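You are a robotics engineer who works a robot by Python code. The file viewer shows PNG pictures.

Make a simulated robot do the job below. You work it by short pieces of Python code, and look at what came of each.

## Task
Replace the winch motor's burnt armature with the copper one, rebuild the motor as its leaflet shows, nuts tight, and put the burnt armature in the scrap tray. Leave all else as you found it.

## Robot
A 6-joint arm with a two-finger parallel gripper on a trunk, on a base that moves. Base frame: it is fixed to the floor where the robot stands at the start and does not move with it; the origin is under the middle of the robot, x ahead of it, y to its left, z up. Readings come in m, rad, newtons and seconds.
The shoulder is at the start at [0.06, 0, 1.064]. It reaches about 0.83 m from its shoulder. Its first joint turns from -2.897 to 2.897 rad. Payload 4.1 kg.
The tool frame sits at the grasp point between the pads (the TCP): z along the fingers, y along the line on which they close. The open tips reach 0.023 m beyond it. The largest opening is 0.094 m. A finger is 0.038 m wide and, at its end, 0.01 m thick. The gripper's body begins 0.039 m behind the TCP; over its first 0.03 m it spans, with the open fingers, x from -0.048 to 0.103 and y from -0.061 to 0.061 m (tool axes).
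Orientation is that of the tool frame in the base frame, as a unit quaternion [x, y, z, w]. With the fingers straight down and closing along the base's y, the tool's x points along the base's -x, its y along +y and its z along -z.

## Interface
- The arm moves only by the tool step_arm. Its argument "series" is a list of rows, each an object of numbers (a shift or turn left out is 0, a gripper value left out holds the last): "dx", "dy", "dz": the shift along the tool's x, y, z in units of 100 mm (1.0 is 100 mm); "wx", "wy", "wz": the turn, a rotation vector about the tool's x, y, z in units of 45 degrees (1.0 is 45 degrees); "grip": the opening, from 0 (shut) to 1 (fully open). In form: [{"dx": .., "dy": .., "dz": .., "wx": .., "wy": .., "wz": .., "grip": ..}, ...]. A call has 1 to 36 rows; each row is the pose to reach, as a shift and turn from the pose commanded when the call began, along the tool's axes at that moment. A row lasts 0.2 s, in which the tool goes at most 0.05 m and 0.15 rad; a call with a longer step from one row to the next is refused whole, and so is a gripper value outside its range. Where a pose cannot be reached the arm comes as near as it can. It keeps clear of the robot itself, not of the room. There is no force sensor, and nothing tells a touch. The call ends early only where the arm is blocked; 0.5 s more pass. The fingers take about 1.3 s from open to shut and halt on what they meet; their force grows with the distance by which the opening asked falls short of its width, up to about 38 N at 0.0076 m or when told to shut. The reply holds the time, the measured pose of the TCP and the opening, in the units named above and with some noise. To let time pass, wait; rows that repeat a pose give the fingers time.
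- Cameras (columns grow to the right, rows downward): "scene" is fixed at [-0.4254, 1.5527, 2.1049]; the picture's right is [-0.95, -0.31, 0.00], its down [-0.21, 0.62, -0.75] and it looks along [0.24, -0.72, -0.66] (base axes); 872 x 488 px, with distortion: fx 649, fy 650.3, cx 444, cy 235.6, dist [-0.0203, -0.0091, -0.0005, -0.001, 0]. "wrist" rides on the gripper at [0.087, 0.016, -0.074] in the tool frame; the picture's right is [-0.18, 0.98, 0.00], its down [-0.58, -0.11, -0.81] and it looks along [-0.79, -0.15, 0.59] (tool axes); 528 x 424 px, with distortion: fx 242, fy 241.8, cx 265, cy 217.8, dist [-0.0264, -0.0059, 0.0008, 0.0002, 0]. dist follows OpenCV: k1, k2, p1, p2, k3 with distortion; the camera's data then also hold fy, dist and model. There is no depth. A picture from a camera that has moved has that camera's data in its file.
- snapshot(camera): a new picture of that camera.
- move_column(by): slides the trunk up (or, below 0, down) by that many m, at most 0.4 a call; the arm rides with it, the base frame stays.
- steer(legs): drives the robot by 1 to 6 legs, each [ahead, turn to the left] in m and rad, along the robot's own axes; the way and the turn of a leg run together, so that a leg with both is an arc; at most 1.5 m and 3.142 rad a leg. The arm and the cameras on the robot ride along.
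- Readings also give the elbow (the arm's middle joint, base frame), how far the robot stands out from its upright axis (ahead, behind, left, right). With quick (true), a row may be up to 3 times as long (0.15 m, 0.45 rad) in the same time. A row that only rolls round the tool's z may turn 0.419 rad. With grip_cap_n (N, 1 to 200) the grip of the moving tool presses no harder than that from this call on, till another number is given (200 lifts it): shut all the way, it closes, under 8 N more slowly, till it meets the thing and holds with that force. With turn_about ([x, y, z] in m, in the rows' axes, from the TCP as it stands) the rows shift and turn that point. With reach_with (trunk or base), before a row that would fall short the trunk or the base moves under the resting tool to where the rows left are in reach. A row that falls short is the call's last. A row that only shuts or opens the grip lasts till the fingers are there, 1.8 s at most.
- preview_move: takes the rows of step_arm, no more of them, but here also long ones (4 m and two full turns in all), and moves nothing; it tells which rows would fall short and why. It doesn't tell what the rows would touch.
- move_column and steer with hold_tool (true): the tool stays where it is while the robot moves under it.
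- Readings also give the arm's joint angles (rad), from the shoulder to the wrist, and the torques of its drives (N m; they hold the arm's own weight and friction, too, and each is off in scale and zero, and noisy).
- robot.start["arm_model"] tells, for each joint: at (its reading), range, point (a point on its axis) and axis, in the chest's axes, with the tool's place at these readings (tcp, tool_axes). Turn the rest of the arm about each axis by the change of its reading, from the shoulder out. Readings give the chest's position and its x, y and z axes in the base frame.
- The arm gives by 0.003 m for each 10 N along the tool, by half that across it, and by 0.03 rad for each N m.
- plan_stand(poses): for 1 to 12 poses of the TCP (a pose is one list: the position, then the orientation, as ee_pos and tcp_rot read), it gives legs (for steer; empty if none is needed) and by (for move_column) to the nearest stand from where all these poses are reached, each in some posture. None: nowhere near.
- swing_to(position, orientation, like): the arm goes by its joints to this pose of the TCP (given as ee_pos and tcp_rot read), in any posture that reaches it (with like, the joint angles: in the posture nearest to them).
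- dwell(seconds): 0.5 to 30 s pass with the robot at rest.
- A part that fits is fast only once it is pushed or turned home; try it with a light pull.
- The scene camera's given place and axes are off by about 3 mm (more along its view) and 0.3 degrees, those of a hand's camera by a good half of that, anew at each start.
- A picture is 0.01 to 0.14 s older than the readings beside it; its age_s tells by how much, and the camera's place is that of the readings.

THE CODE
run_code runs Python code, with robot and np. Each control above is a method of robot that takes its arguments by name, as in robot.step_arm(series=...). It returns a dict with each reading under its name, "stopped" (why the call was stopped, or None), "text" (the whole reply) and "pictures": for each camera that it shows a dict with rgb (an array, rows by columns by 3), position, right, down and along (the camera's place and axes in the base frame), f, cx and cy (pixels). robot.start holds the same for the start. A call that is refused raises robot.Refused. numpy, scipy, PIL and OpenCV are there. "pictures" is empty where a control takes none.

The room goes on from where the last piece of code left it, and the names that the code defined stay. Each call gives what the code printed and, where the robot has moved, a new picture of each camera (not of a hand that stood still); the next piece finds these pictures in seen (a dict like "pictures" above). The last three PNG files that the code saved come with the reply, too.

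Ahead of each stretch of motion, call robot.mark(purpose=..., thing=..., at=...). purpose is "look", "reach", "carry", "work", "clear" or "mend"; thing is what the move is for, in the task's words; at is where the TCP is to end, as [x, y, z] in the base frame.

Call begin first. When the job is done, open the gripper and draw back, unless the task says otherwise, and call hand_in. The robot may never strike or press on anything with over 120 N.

Request:
begin()

```text
The code runs in /workdir/runs/start0.
clock: 0.0
ee_pos: [0.2816, -0.299, 1.099]
tcp_rot: [0.0, 1.0, -0.001, 0.0]
opening: 0.0942
joint angles: [0.932, 0.037, 0.0, 1.936, 0.0, 1.169, -0.932]
joint torques: [0.39, -8.99, -0.6, -7.4, 0.02, 0.0, -0.17]
elbow: [0.0875, -0.0353, 1.3778]
trunk travel left (down, up): [-0.494, 0.096]
robot x, y, heading: [0.0002, 0.005, 0.0]
stands out: [0.334, 0.255, 0.276, 0.36]
chest position: [-0.0001, 0.0003, 1.0643]
chest axes: [[1.0, 0.0, 0.0], [0.0, 1.0, 0.0], [0.0, 0.0, 1.0]]
at 0 s; pictures: scene, wrist
```

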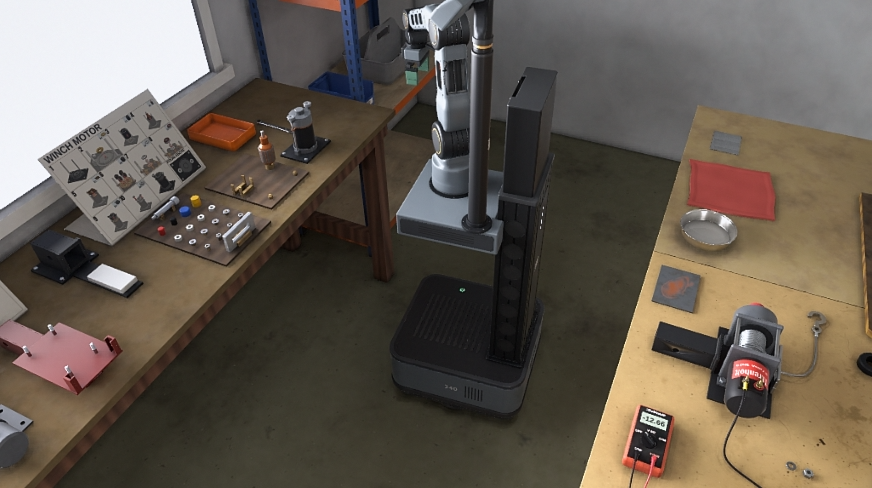

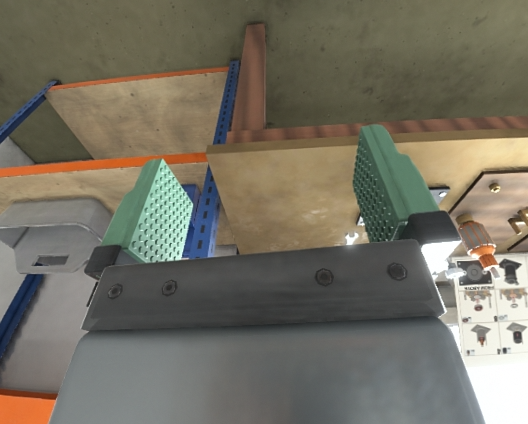

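```python
import numpy as np, cv2
from PIL import Image
print(robot.start.keys())
print(robot.start['arm_model'])
p=robot.start['pictures']
for k in p: print(k,{a:b for a,b in p[k].items() if a!='rgb'})
def crop(img,x0,y0,x1,y1,s,name):
    c=img[y0:y1,x0:x1]
    c=cv2.resize(c,None,fx=s,fy=s,interpolation=cv2.INTER_CUBIC)
    Image.fromarray(c).save(name)
im=p['scene']['rgb']
crop(im,30,80,220,250,6,'a.png')
crop(im,180,85,350,215,7,'b.png')
crop(im,120,170,290,280,7,'c.png')
```

```text
dict_keys(['stopped', 'text', 'clock', 'ee_pos', 'tcp_rot', 'opening', 'joint angles', 'joint torques', 'elbow', 'trunk travel left (down, up)', 'robot x, y, heading', 'stands out', 'chest position', 'chest axes', 'pictures', 'arm_model'])
{'at': [0.93166, 0.03718, 0.0, 1.93487, 0.0, 1.16937, -0.93166], 'range': [[-2.86234, 2.86234], [-1.46608, 2.05949], [0.0, 0.0], [0.03491, 2.56563], [-2.86234, 2.86234], [-2.00713, 2.00713], [-3.00197, 3.00197]], 'point': [[0.06, 0.0, -0.1608], [0.06, 0.0, 0.0001], [0.0621, -0.0028, 0.0936], [0.0886, -0.0384, 0.3107], [0.1562, -0.1294, 0.3019], [0.2819, -0.2986, 0.2124], [0.2819, -0.2986, 0.1424]], 'axis': [[0.0, 0.0, -1.0], [0.8027, 0.5964, 0.0], [0.0, 0.0, 0.0], [0.8027, 0.5964, 0.0], [0.549, -0.7388, -0.3907], [0.8026, 0.5965, -0.0001], [-0.0001, 0.0, -1.0]], 'slides': [False, False, False, False, False, False, False], 'tcp': [0.2819, -0.2986, 0.0354], 'tool_axes': [[-1.0, 0.0, 0.0001], [0.0, 1.0, 0.0], [-0.0001, 0.0, -1.0]]}
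scene {'position': array([-0.4254,  1.5527,  2.1049]), 'right': array([-0.9498, -0.3129,  0.    ]), 'down': array([-0.2056,  0.6241, -0.7538]), 'along': array([ 0.2359, -0.7159, -0.6571]), 'f': 649.0, 'cx': 444.0, 'cy': 235.6, 'fy': 650.3, 'dist': array([-0.0203, -0.0091, -0.0005, -0.001 ,  0.    ]), 'model': 'radial', 'age_s': 0.096}
wrist {'position': array([ 0.1952, -0.2828,  1.1739]), 'right': array([0.1846, 0.9828, 0.0012]), 'down': array([ 0.5821, -0.1103,  0.8056]), 'along': array([ 0.7919, -0.148 , -0.5925]), 'f': 242.0, 'cx': 265.0, 'cy': 217.8, 'fy': 241.8, 'dist': array([-0.0264, -0.0059,  0.0008,  0.0002,  0.    ]), 'model': 'radial', 'age_s': 0.032}
at 0 s; pictures: a.png, b.png, c.png
```

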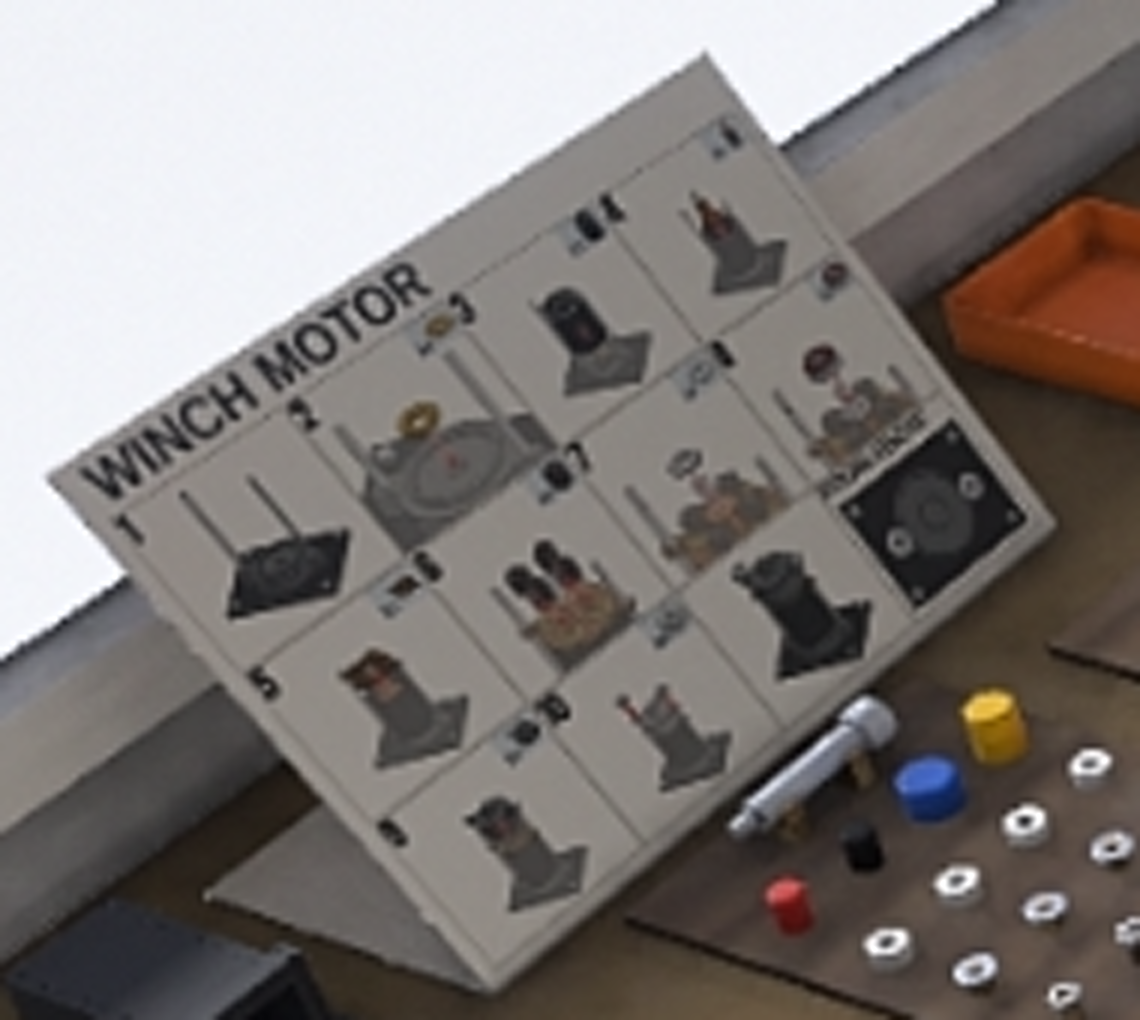

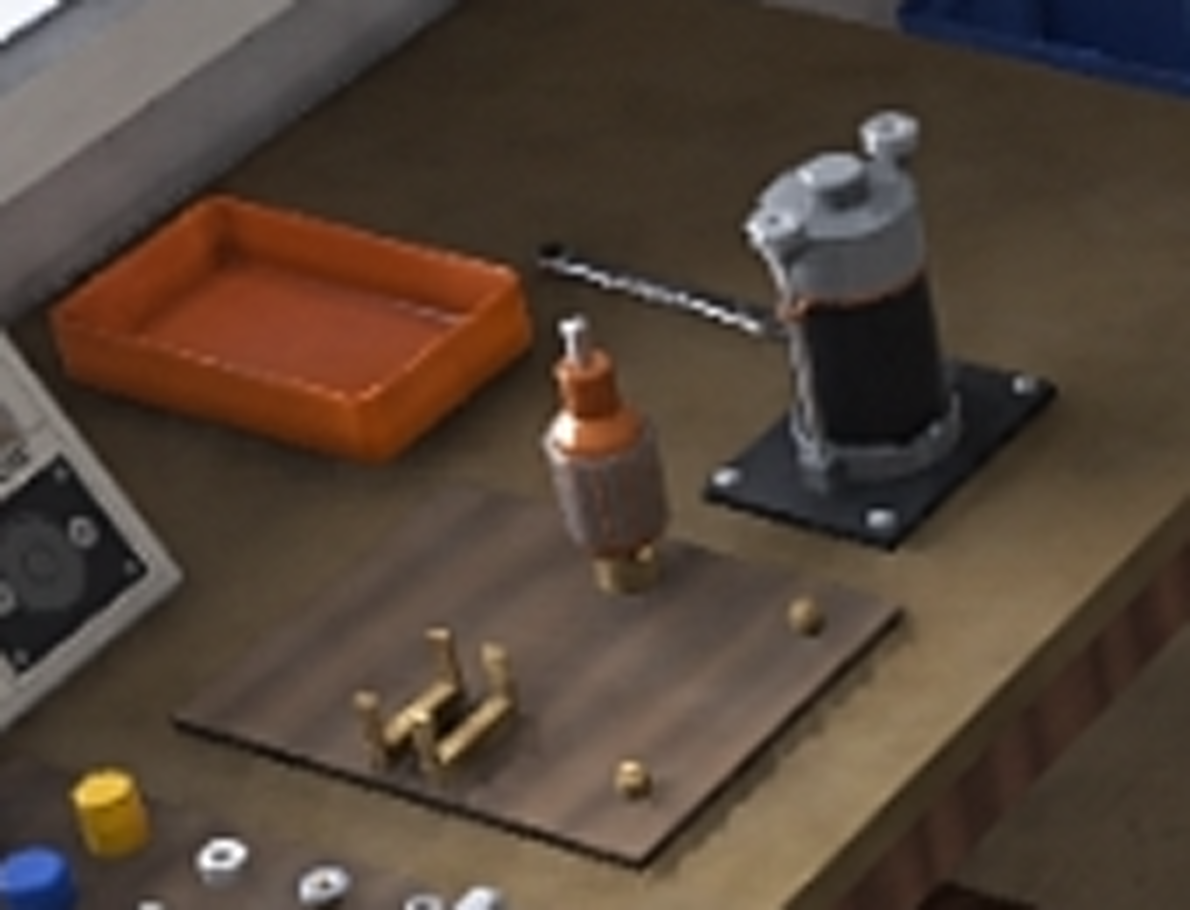

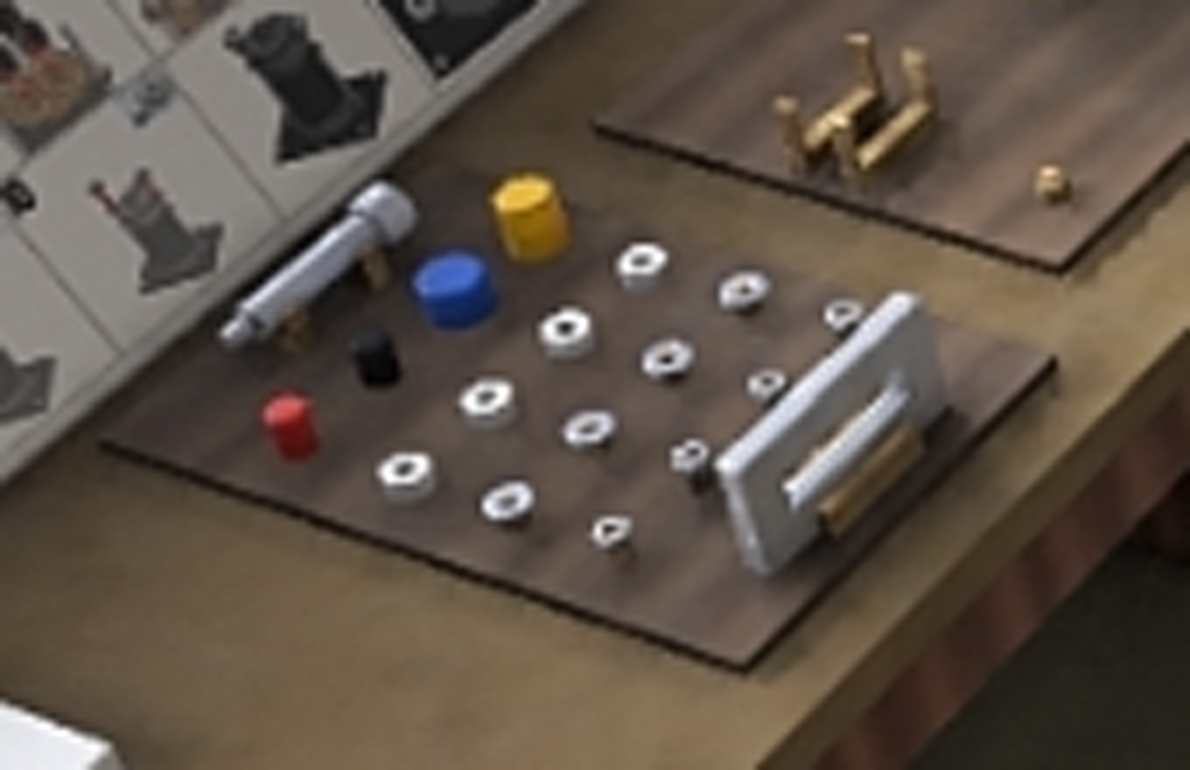

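```python
import time
from scipy.spatial.transform import Rotation as Rot
def K(c): return np.array([[c['f'],0,c['cx']],[0,c.get('fy',c['f']),c['cy']],[0,0,1.]])
def Rc(c): return np.array([c['right'],c['down'],c['along']])
def ray(c,u,v):
    x=cv2.undistortPoints(np.array([[[u,v]]],float),K(c),np.array(c['dist']))[0,0]
    d=Rc(c).T@np.array([x[0],x[1],1.]); return np.array(c['position']),d/np.linalg.norm(d)
def onz(c,u,v,z):
    o,d=ray(c,u,v); return o+d*(z-o[2])/d[2]
def proj(c,P):
    P=np.atleast_2d(np.array(P,float)); Q=(P-c['position'])@Rc(c).T
    return cv2.projectPoints(Q,np.zeros(3),np.zeros(3),K(c),np.array(c['dist']))[0][:,0]
def tri(obs):
    A=np.zeros((3,3));b=np.zeros(3);rs=[ray(*o) for o in obs]
    for o,d in rs:
        M=np.eye(3)-np.outer(d,d);A+=M;b+=M@o
    P=np.linalg.solve(A,b)
    return P,[round(float(np.linalg.norm(np.cross(P-o,d)))*1000,1) for o,d in rs]
def avg(cam,n=8):
    ps=[robot.snapshot(camera=cam)['pictures'][cam] for i in range(n)]
    c=dict(ps[-1]); c['rgb']=np.mean([q['rgb'].astype(float) for q in ps],0).round().astype(np.uint8)
    for k in ['position','right','down','along']:
        c[k]=np.mean([q[k] for q in ps],0)
    return c
def view(c,x0,y0,x1,y1,s,name,grid=10,gamma=1.0,pts=None):
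    img=c['rgb'] if isinstance(c,dict) else c
    x0=max(0,int(x0));y0=max(0,int(y0));x1=min(img.shape[1],int(x1));y1=min(img.shape[0],int(y1))
    a=img[y0:y1,x0:x1].astype(np.float32)/255
    a=np.clip(cv2.resize(a,None,fx=s,fy=s,interpolation=cv2.INTER_CUBIC),0,1)**gamma
    a=np.ascontiguousarray((a*255).astype(np.uint8))
    if grid:
        for x in range((x0//grid+1)*grid,x1,grid):
            X=int((x-x0+.5)*s); cv2.line(a,(X,0),(X,8),(0,255,0),1); cv2.putText(a,str(x),(X-12,20),0,0.4,(0,255,0),1)
        for y in range((y0//grid+1)*grid,y1,grid):
            Y=int((y-y0+.5)*s); cv2.line(a,(0,Y),(8,Y),(0,255,0),1); cv2.putText(a,str(y),(10,Y+4),0,0.4,(0,255,0),1)
    if pts is not None:
        for u,v in pts:
            cv2.circle(a,(int((u-x0+.5)*s),int((v-y0+.5)*s)),1,(255,0,255),-1)
    Image.fromarray(a).save(name)
S0=avg('scene',16); W0=avg('wrist',16)
src=np.float32([[30+48/6,80+478/6],[30+707/6,80+52/6],[30+1056/6,80+522/6],[30+490/6,80+993/6]])-0.5
H=cv2.getPerspectiveTransform(src,np.float32([[0,0],[1200,0],[1200,1000],[0,1000]]))
Image.fromarray(cv2.warpPerspective(S0['rgb'],H,(1200,1000),flags=cv2.INTER_LANCZOS4)).save('a.png')
view(S0,250,92,340,172,12,'b.png',gamma=0.7)
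view(W0,400,160,528,370,6,'c.png')
print(robot.snapshot(camera='scene')['text'])
```

```text
taken
at 0 s; pictures: a.png, b.png, c.png
```

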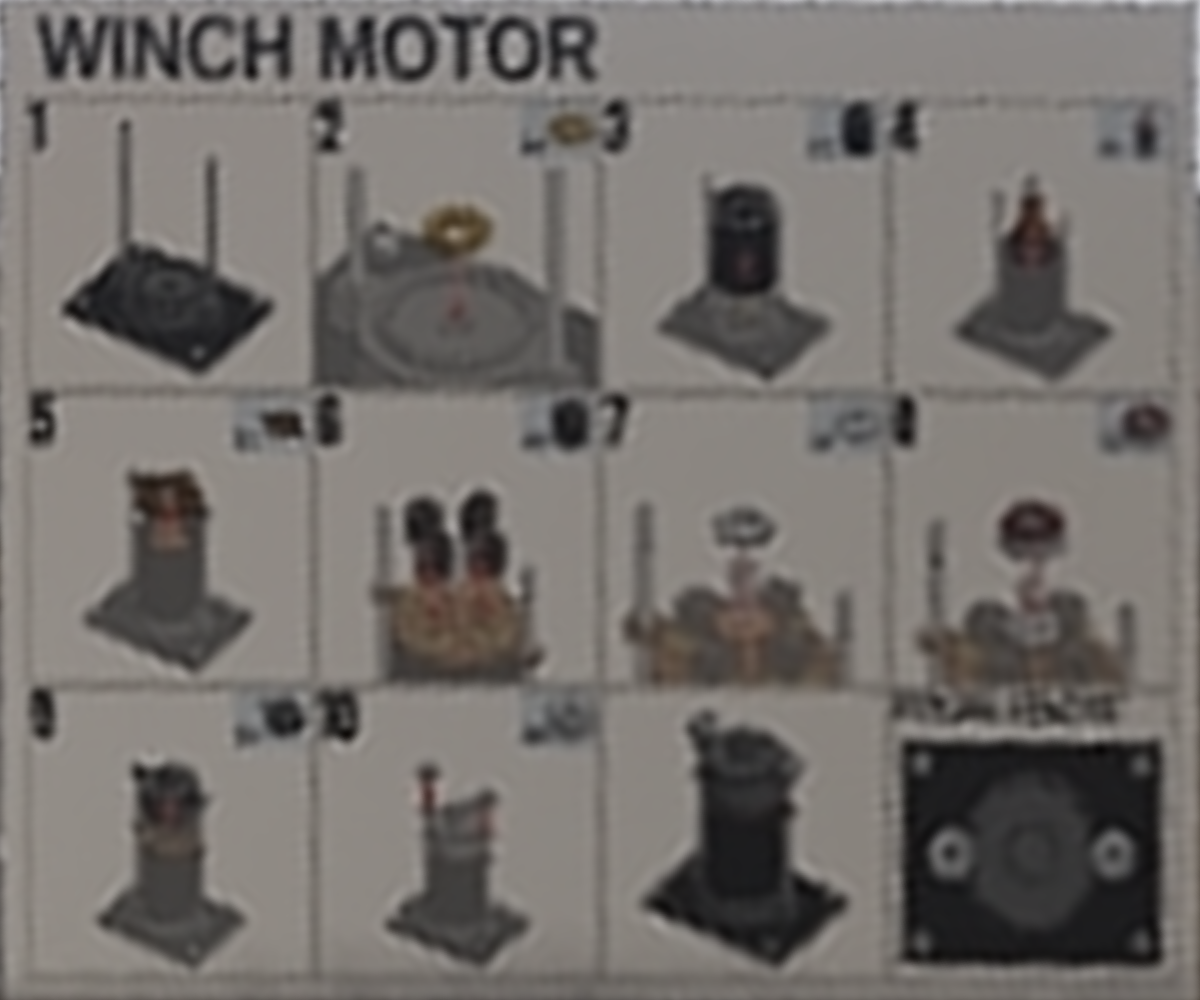

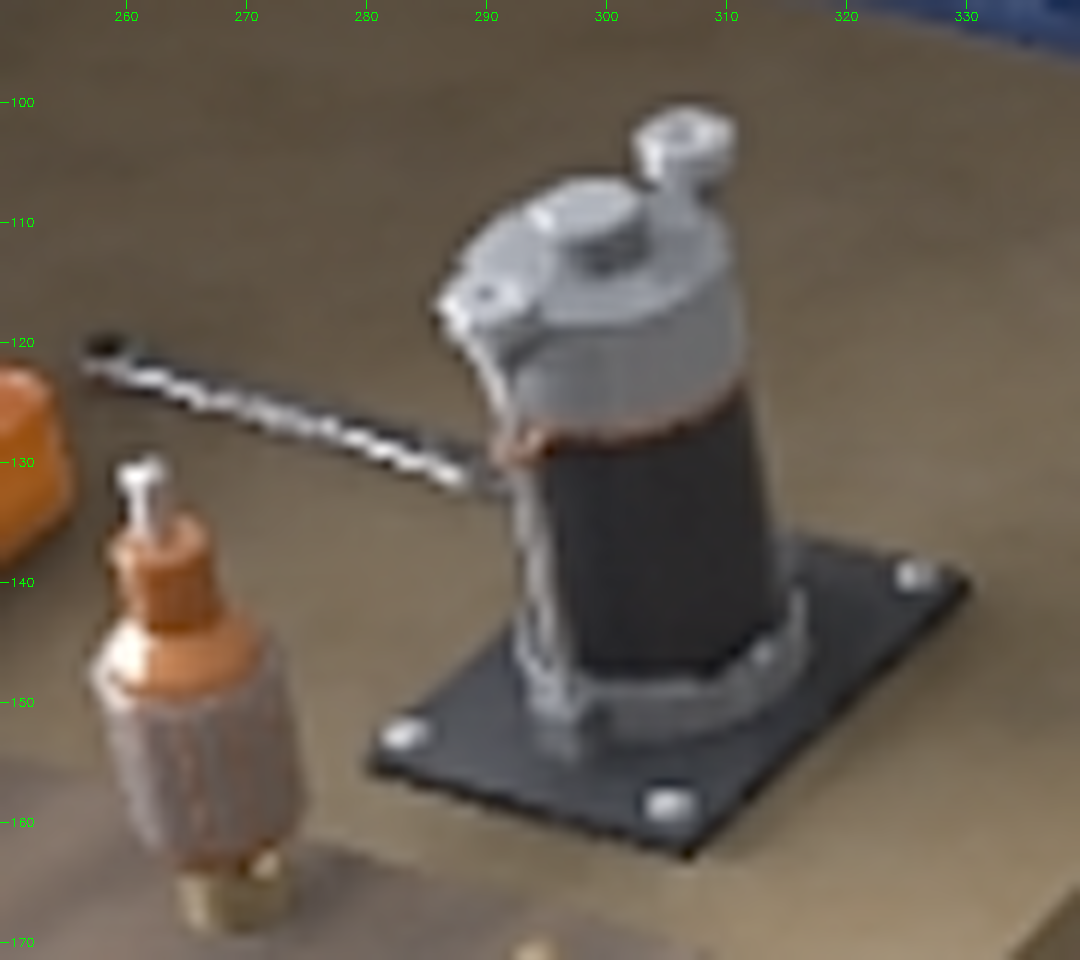

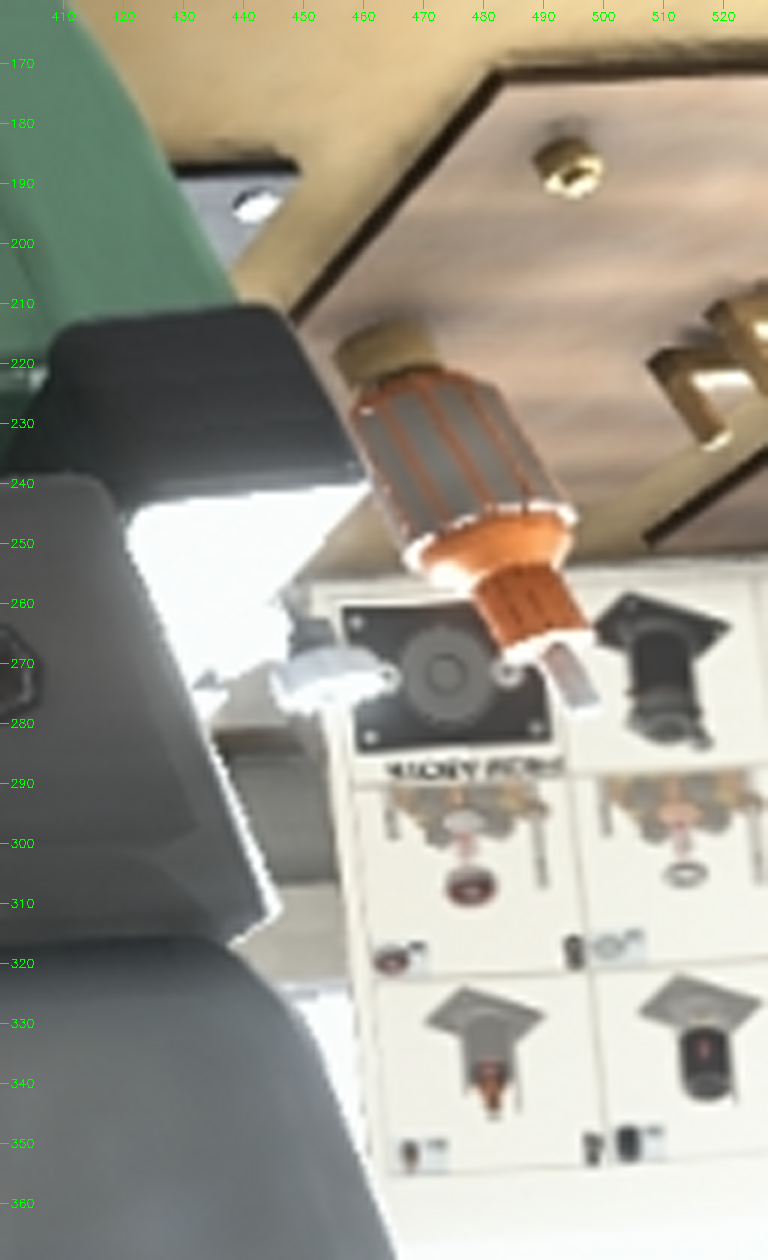

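```python
np.set_printoptions(precision=4,suppress=True,linewidth=150)
for n,s,w in [('shaft',(261.3,130.8),(496.5,277.5)),('peg',(294.5,171.6),(494.5,188.5)),('corner',(308.5,171.6),(483,172)),('bolt',(305.3,158.3),(442,193.5)),('benchcorner',(394.5,110),(207,153))]:
    print(n,tri([(S0,*s),(W0,*w)]))
view(S0,330,70,450,180,8,'a.png',gamma=0.7)
view(W0,190,110,400,270,5,'b.png')
view(S0,195,150,320,215,10,'c.png',gamma=0.7)
```

```text
shaft (array([0.6758, 0.0586, 1.0076]), [1.0, 1.0])
peg (array([0.5754, 0.0682, 0.8792]), [1.5, 1.5])
corner (array([0.542 , 0.0386, 0.8663]), [1.3, 1.3])
bolt (array([ 0.5817, -0.0182,  0.8731]), [0.9, 0.9])
benchcorner (array([ 0.4193, -0.4178,  0.8653]), [0.9, 0.9])
at 0 s; pictures: a.png, b.png, c.png
```

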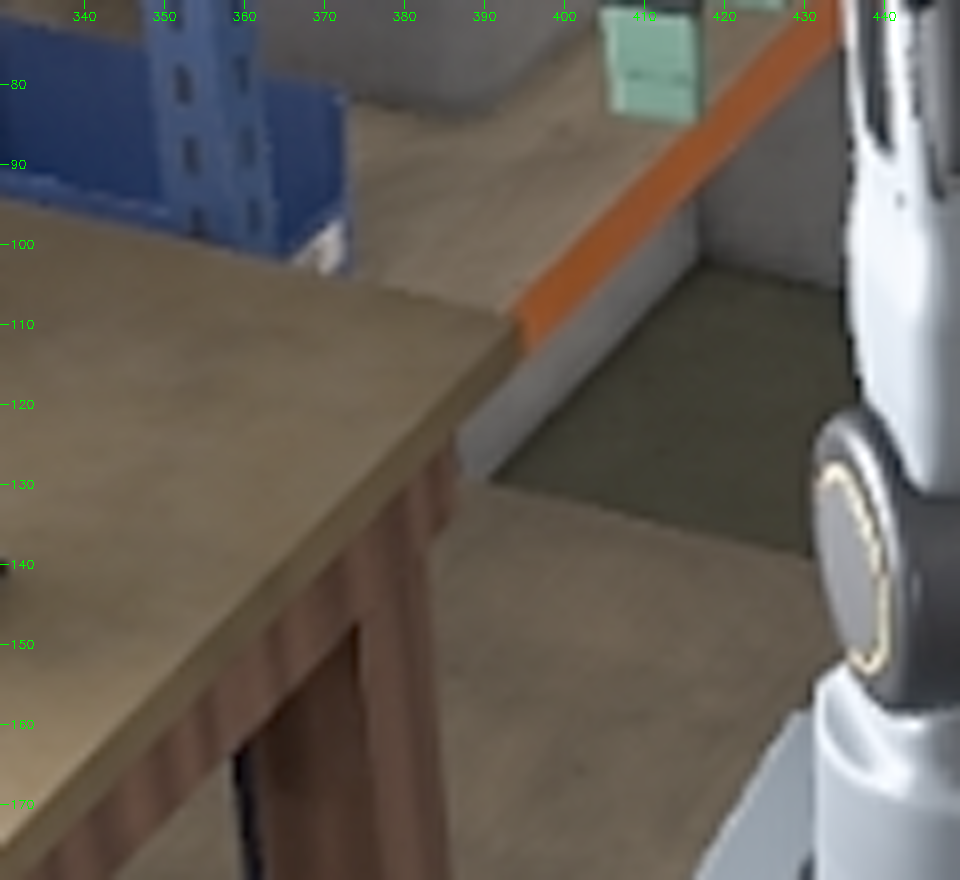

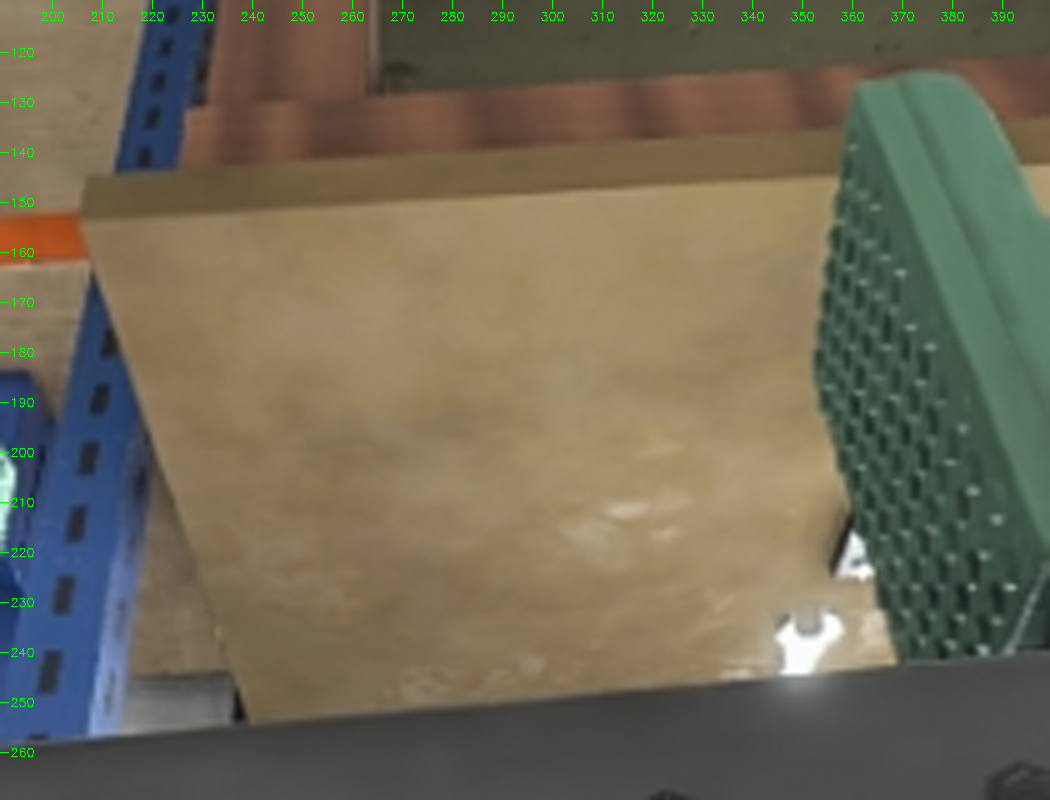

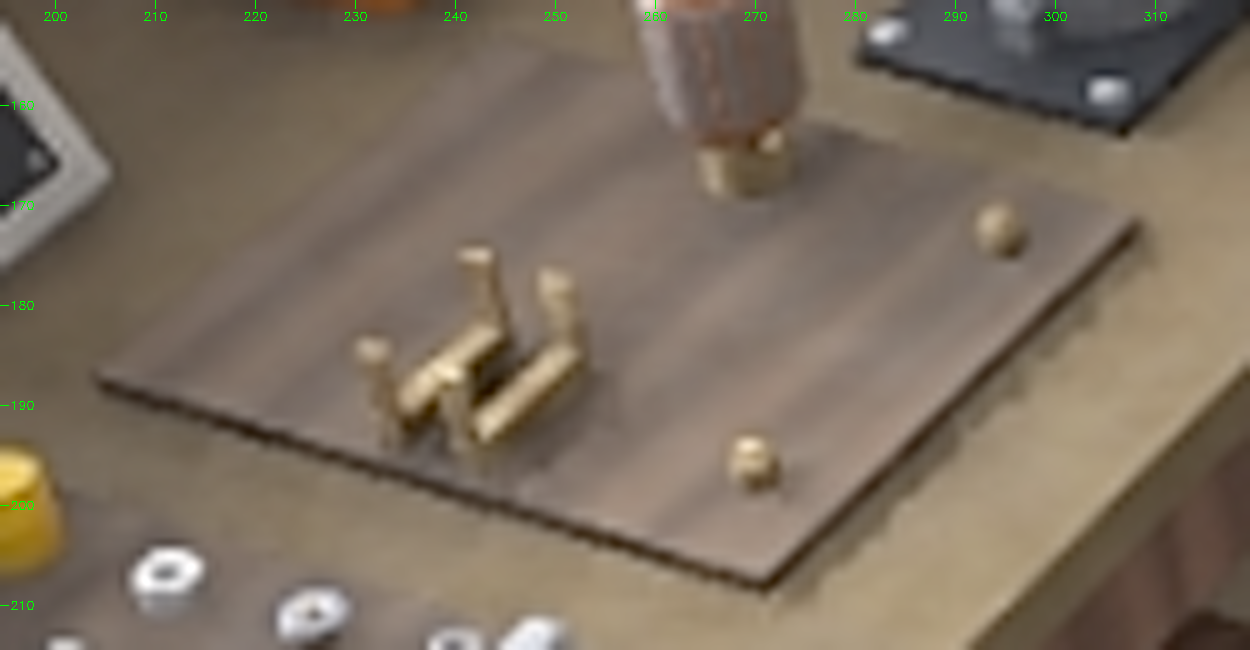

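```python
def topmap(c,z,x0,x1,y0,y1,res,name,step=0.05,gamma=0.8):
    # picture: up = +x, left=+y
    xs=np.arange(x1,x0,-res); ys=np.arange(y1,y0,-res)
    X,Y=np.meshgrid(xs,ys,indexing='ij')
    P=np.stack([X.ravel(),Y.ravel(),np.full(X.size,z)],1)
    Q=(P-c['position'])@Rc(c).T
    x=Q[:,0]/Q[:,2];y=Q[:,1]/Q[:,2];r2=x*x+y*y;d=c['dist']
    k=1+d[0]*r2+d[1]*r2*r2
    u=c['f']*(x*k+2*d[2]*x*y+d[3]*(r2+2*x*x))+c['cx']; v=c['fy']*(y*k+d[2]*(r2+2*y*y)+2*d[3]*x*y)+c['cy']
    u[(Q[:,2]<=0)|(r2>3)]=-10
    a=cv2.remap(c['rgb'],u.reshape(X.shape).astype(np.float32),v.reshape(X.shape).astype(np.float32),cv2.INTER_CUBIC)
    a=np.ascontiguousarray(((a/255.)**gamma*255).astype(np.uint8))
    if step:
      for x in np.arange(np.ceil(x0/step)*step,x1,step):
        r=int(round((x1-x)/res)); cv2.line(a,(0,r),(12,r),(0,255,0),1); cv2.putText(a,'%.3f'%x,(14,r+4),0,0.4,(0,255,0),1)
        for y in np.arange(np.ceil(y0/step)*step,y1,step):
            cv2.circle(a,(int(round((y1-y)/res)),r),1,(0,255,0),-1)
      for y in np.arange(np.ceil(y0/step)*step,y1,step):
        q=int(round((y1-y)/res)); cv2.line(a,(q,0),(q,12),(0,255,0),1); cv2.putText(a,'%.3f'%y,(q-18,24),0,0.4,(0,255,0),1)
    if name: Image.fromarray(a).save(name)
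    return a
topmap(S0,0.864,0.35,1.15,-0.5,0.7,0.001,'a.png');
for n,uv,z in [('pl1',(280,155.5),.868),('pl2',(307,162.5),.868),('pl3',(330.3,140),.868),('tray',(187.5,129),.89)]:
    print(n,onz(S0,*uv,z))
for z in [0.99,1.0,1.01,1.02,1.03]:
    print(z,onz(S0,290,116,z),onz(S0,306.5,102.7,z),onz(S0,298.5,109,z))
```

```text
pl1 [ 0.6739 -0.012   0.868 ]
pl2 [ 0.5679 -0.0033  0.868 ]
pl3 [ 0.5541 -0.1521  0.868 ]
tray [ 1.0466 -0.0296  0.89  ]
0.99 [ 0.6486 -0.0745  0.99  ] [ 0.6373 -0.1704  0.99  ] [ 0.6433 -0.124   0.99  ]
1.0 [ 0.639  -0.0599  1.    ] [ 0.6278 -0.1549  1.    ] [ 0.6337 -0.109   1.    ]
1.01 [ 0.6294 -0.0453  1.01  ] [ 0.6182 -0.1395  1.01  ] [ 0.6242 -0.094   1.01  ]
1.02 [ 0.6197 -0.0307  1.02  ] [ 0.6087 -0.124   1.02  ] [ 0.6146 -0.0789  1.02  ]
1.03 [ 0.6101 -0.0161  1.03  ] [ 0.5992 -0.1086  1.03  ] [ 0.605  -0.0639  1.03  ]
at 0 s; pictures: a.png
```

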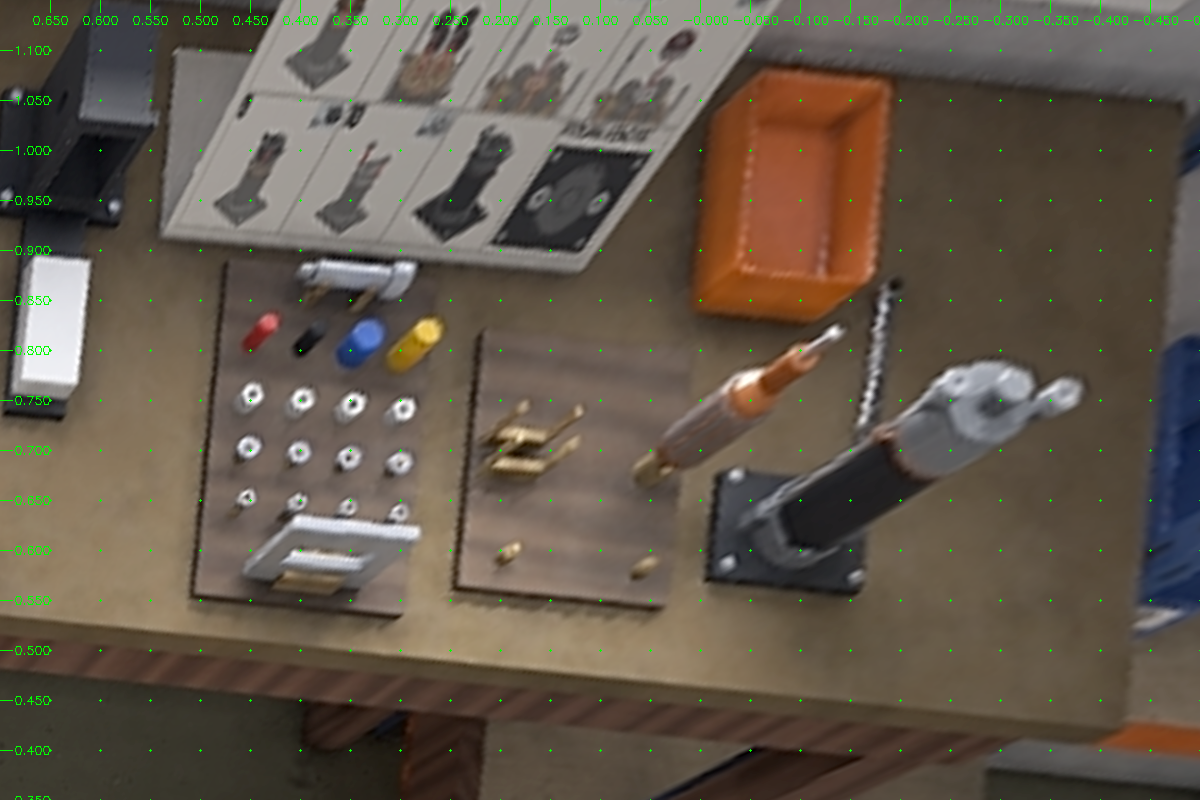

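```python
view(S0,380,130,560,420,4,'a.png',gamma=0.6,grid=20,pts=proj(S0,[[0.06,0,z] for z in np.arange(0.6,1.1,0.05)]))
for z in [0.7,0.75,0.8]:
    print(z,proj(S0,[0.06,0,z]),onz(S0,397,213,z),onz(S0,497,238,z),onz(S0,428,163,z))
for uv in [(391,350),(430,276),(520,392)]:
    print(onz(S0,*uv,0.2))
qd=[0,1,0,0]
for P in [[0.614,-0.125,1.12],[0.676,0.06,1.15],[0.92,-0.07,0.98],[0.614,-0.08,1.22]]:
    print(P,robot.plan_stand(poses=[P+qd])['text'])
```

```text
0.7 [[451.4906 232.6273]] [ 0.269  -0.0393  0.7   ] [-0.09  -0.021  0.7  ] [ 0.2667 -0.3547  0.7   ]
0.75 [[451.6066 221.0002]] [0.2442 0.0174 0.75  ] [-0.1019  0.035   0.75  ] [ 0.2421 -0.2868  0.75  ]
0.8 [[451.7258 209.0064]] [0.2195 0.074  0.8   ] [-0.1139  0.091   0.8   ] [ 0.2175 -0.2189  0.8   ]
[0.2434 0.1528 0.2   ]
[ 0.2338 -0.2614  0.2   ]
[-0.2555  0.185   0.2   ]
[0.614, -0.125, 1.12] legs: [[0.15, 0.0]]
by: 0.0
[0.676, 0.06, 1.15] legs: [[0.225, 0.0]]
by: 0.0
[0.92, -0.07, 0.98] legs: [[0.45, 0.0]]
by: -0.2
[0.614, -0.08, 1.22] legs: [[0.0, -0.464], [0.1677, 0.0], [0.0, 0.464]]
by: 0.0
at 0 s; pictures: scene, wrist, a.png
```

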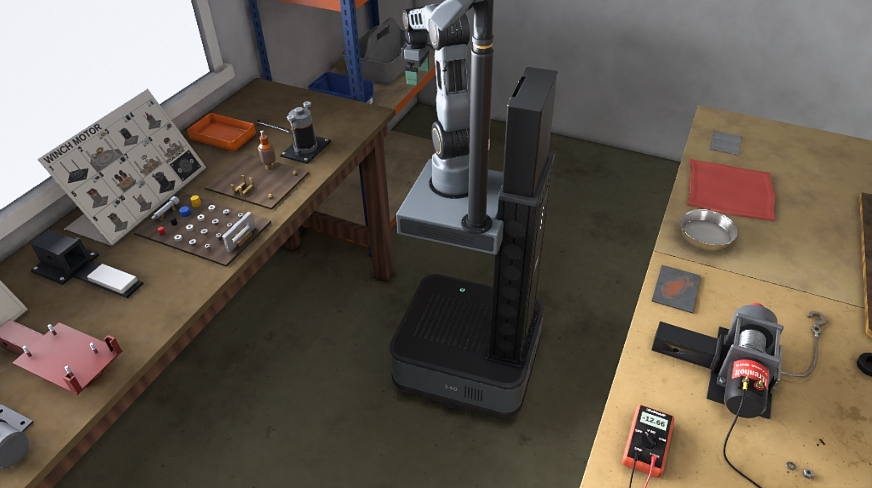

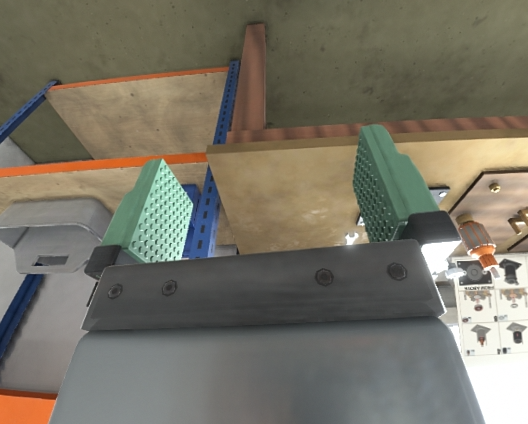

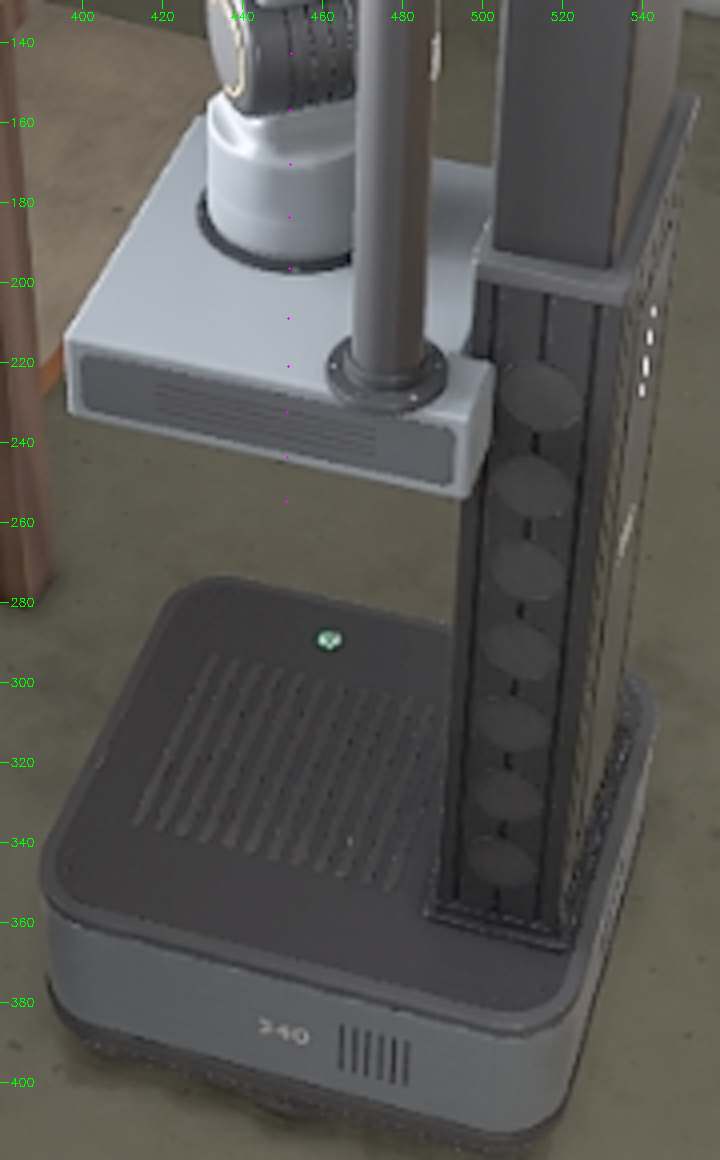

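```python
print('leg',onz(W0,266,24,0),onz(W0,247,24,0),onz(S0,388,281,0),onz(S0,374,279,0))
print('post',tri([(S0,358,60),(W0,200,250)]))
def Rdown(yaw,tilt=0.):
    # yaw (deg): direction (from +x, ccw) in which the hand camera looks; tilt>0: fingers lean forward along that direction
    R0=Rot.from_quat([0,1,0,0])
    return Rot.from_euler('z',yaw,degrees=True)*Rot.from_euler('y',-tilt,degrees=True)*R0
print(Rdown(0,20).as_matrix())
r=robot.preview_move(series=[dict(dx=-1,dy=1)])
print(r['text']); print(r.keys())
```

```text
leg [ 0.4907 -0.333   0.    ] [ 0.4767 -0.4068  0.    ] [ 0.4747 -0.3612  0.    ] [ 0.5405 -0.353   0.    ]
post (array([ 0.5766, -0.4844,  0.9798]), [28.8, 28.8])
[[-0.9397  0.      0.342 ]
 [ 0.      1.      0.    ]
 [-0.342   0.     -0.9397]]
every row is in reach
dict_keys(['stopped', 'text', 'every row is in reach', 'pictures'])
at 0 s; pictures: scene, wrist
```

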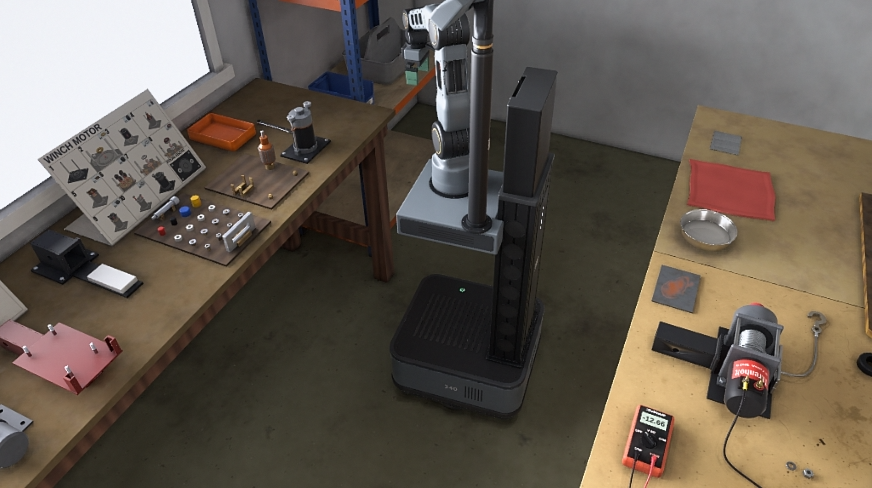

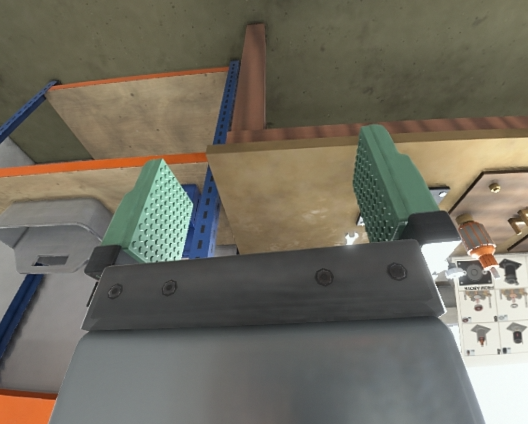

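```python
robot.mark(purpose='reach',thing='winch motor',at=[0.48,-0.30,1.10])
r=robot.steer(legs=[[0.2,0.0]])
print(r['text'])
W1=avg('wrist',8)
view(W1,330,130,528,424,4,'a.png',grid=20)
```

```text
clock: 1.6
ee_pos: [0.481, -0.2973, 1.0997]
tcp_rot: [0.0, 1.0, -0.001, 0.0]
opening: 0.0942
joint angles: [0.932, 0.037, 0.0, 1.934, 0.0, 1.169, -0.932]
joint torques: [0.36, -9.17, -0.5, -7.01, 0.11, -0.11, -0.21]
elbow: [0.2868, -0.036, 1.3763]
trunk travel left (down, up): [-0.494, 0.096]
robot x, y, heading: [0.2002, 0.0003, -0.003]
stands out: [0.333, 0.255, 0.276, 0.36]
chest position: [0.1991, 0.0005, 1.0636]
chest axes: [[1.0, 0.0007, 0.0006], [-0.0007, 1.0, 0.0], [-0.0006, 0.0, 1.0]]
at 2 s; pictures: scene, wrist, a.png
```

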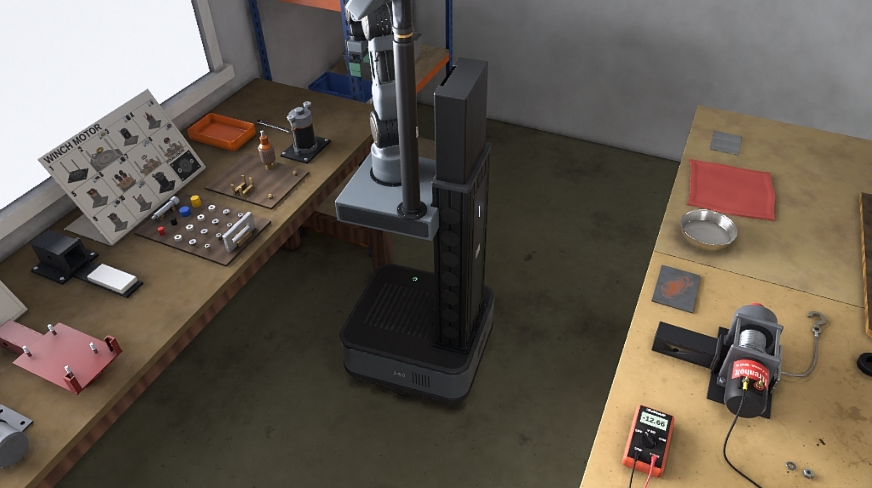

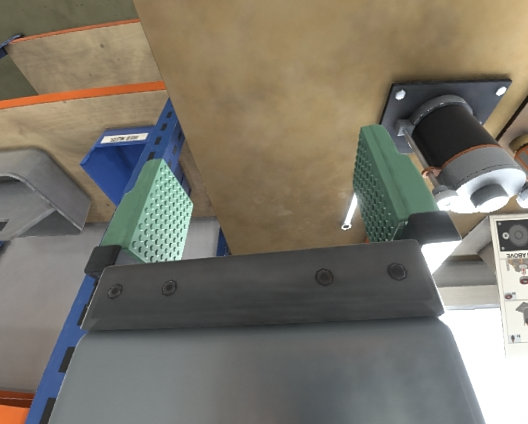

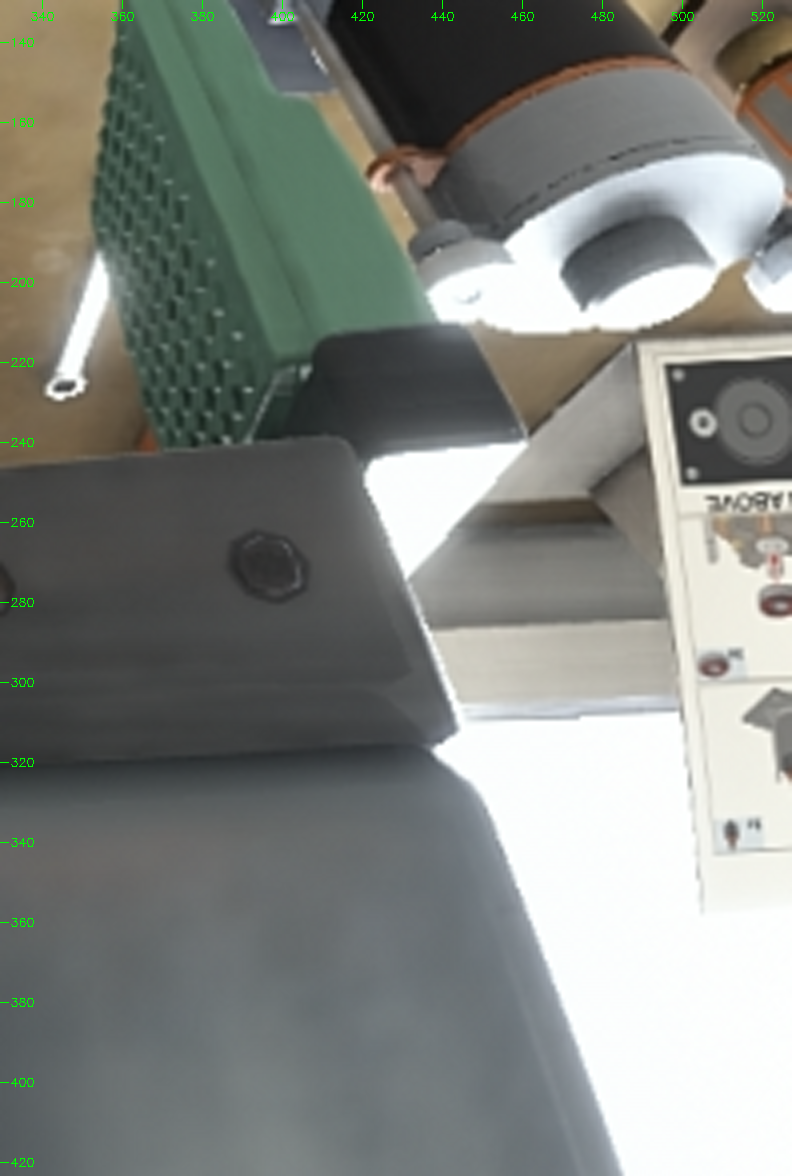

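```python
from scipy.spatial.transform import Slerp
from scipy.interpolate import CubicSpline, PchipInterpolator
OPEN=0.0942
st=dict(p=np.array([0.4812,-0.2985,1.0995]),R=Rot.from_quat([0,1,0,0]),g=1.0,last=r)
def rowfor(p,R,g):
    d=st['R'].inv().apply(np.array(p)-st['p'])*10
    w=(st['R'].inv()*R).as_rotvec()/(np.pi/4)
    return dict(dx=float(d[0]),dy=float(d[1]),dz=float(d[2]),wx=float(w[0]),wy=float(w[1]),wz=float(w[2]),grip=float(np.clip(g,0,1)))
def yawof(R):
    x=-R.as_matrix()[:,0]; return np.degrees(np.arctan2(x[1],x[0]))
def report(r):
    R=Rot.from_quat(r['tcp_rot'])
    print('t',r['clock'],'pos',np.array(r['ee_pos']),'err mm',((np.array(r['ee_pos'])-st['p'])*1000).round(1),'rot err deg',np.degrees((R*st['R'].inv()).as_rotvec()).round(2),'yaw %.1f'%yawof(R),'open',r['opening'],'STOP: '+str(r['stopped']) if r['stopped'] else '')
    print('   q',r['joint angles'],'tq',r['joint torques'])
def send(poses,quiet=False,**kw):
    rows=[rowfor(*q) for q in poses]
    r=robot.step_arm(series=rows,**kw)
    st['p']=np.array(poses[-1][0],float);st['R']=poses[-1][1];st['g']=poses[-1][2];st['last']=r
    if not quiet or r['stopped']: report(r)
    if r['stopped']: print(r['text'])
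    return r
st['yaw']=0.;st['tilt']=0.
def path(wps,v=0.035,w=8.0,ease=True):
    # wps: list of (pos,yaw,tilt,opening_m); None keeps the last value
    A=[np.r_[st['p'],st['yaw'],st['tilt'],st['g']]]
    for q in wps:
        q=list(q)+[None]*(4-len(q)); a=A[-1].copy()
        if q[0] is not None: a[:3]=q[0]
        if q[1] is not None: a[3]=q[1]
        if q[2] is not None: a[4]=q[2]
        if q[3] is not None: a[5]=min(1,q[3]/OPEN)
        A.append(a)
    A=np.array(A); D=np.diff(A,axis=0)
    L=np.maximum(np.maximum(np.linalg.norm(D[:,:3],axis=1)/v,np.hypot(D[:,3],D[:,4])/w),1e-3)
    s=np.r_[0,np.cumsum(L)]
    f=PchipInterpolator(s,A)
    ss=np.linspace(0,s[-1],400); B=f(ss); DB=np.diff(B,axis=0)
    l=np.r_[0,np.cumsum(np.maximum(np.maximum(np.linalg.norm(DB[:,:3],axis=1)/v,np.hypot(DB[:,3],DB[:,4])/w),1e-7))]
    n=max(1,int(np.ceil(l[-1]-1e-3)))
    if ease and n>=3:
        wt=np.r_[0.55,np.ones(n-1),0.45]
    else: wt=np.ones(n)
    t=np.cumsum(wt)/wt.sum()*l[-1]
    C=f(np.interp(t,l,ss)); C[-1]=A[-1]
    return C
def go(*wps,v=0.035,w=8.0,quiet=False,ease=True,**kw):
    C=path(wps,v,w,ease)
    i=0
    while i<len(C):
        j=i
        while j<len(C) and j-i<36 and abs(C[j,3]-st['yaw'])<175: j+=1
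        r=send([(c[:3],Rdown(c[3],c[4]),c[5]) for c in C[i:j]],quiet=quiet or j<len(C),**kw)
        st['yaw'],st['tilt']=C[j-1,3],C[j-1,4]
        if r['stopped']: break
        i=j
    return r
robot.mark(purpose='reach',thing='right nut',at=[0.575,-0.11,1.085])
r=go(([0.575,-0.11,1.085],0,0,0.07))
W2=avg('wrist',12)
print(robot.snapshot(camera='wrist').keys())
def viewr(c,x0,y0,x1,y1,s,name,**kw): view(c,x0,y0,x1,y1,s,name,**kw)
view(W2,190,60,400,260,5,'a.png')
Image.fromarray(cv2.resize(W2['rgb'][::-1,::-1][0:260,0:180],None,fx=5,fy=5,interpolation=cv2.INTER_CUBIC)).save('b.png')
```

```text
t 4.2 pos [ 0.5741 -0.1094  1.0842] err mm [-0.9  0.6 -0.8] rot err deg [-0.11  0.23 -0.23] yaw -0.2 open 0.0698 
   q [0.333, -0.063, 0.0, 2.091, -0.003, 1.117, -0.328] tq [0.44, -7.2, -0.5, -7.22, 0.07, 0.02, -0.2]
dict_keys(['stopped', 'text', 'taken', 'pictures'])
at 4 s; pictures: scene, wrist, a.png, b.png
```

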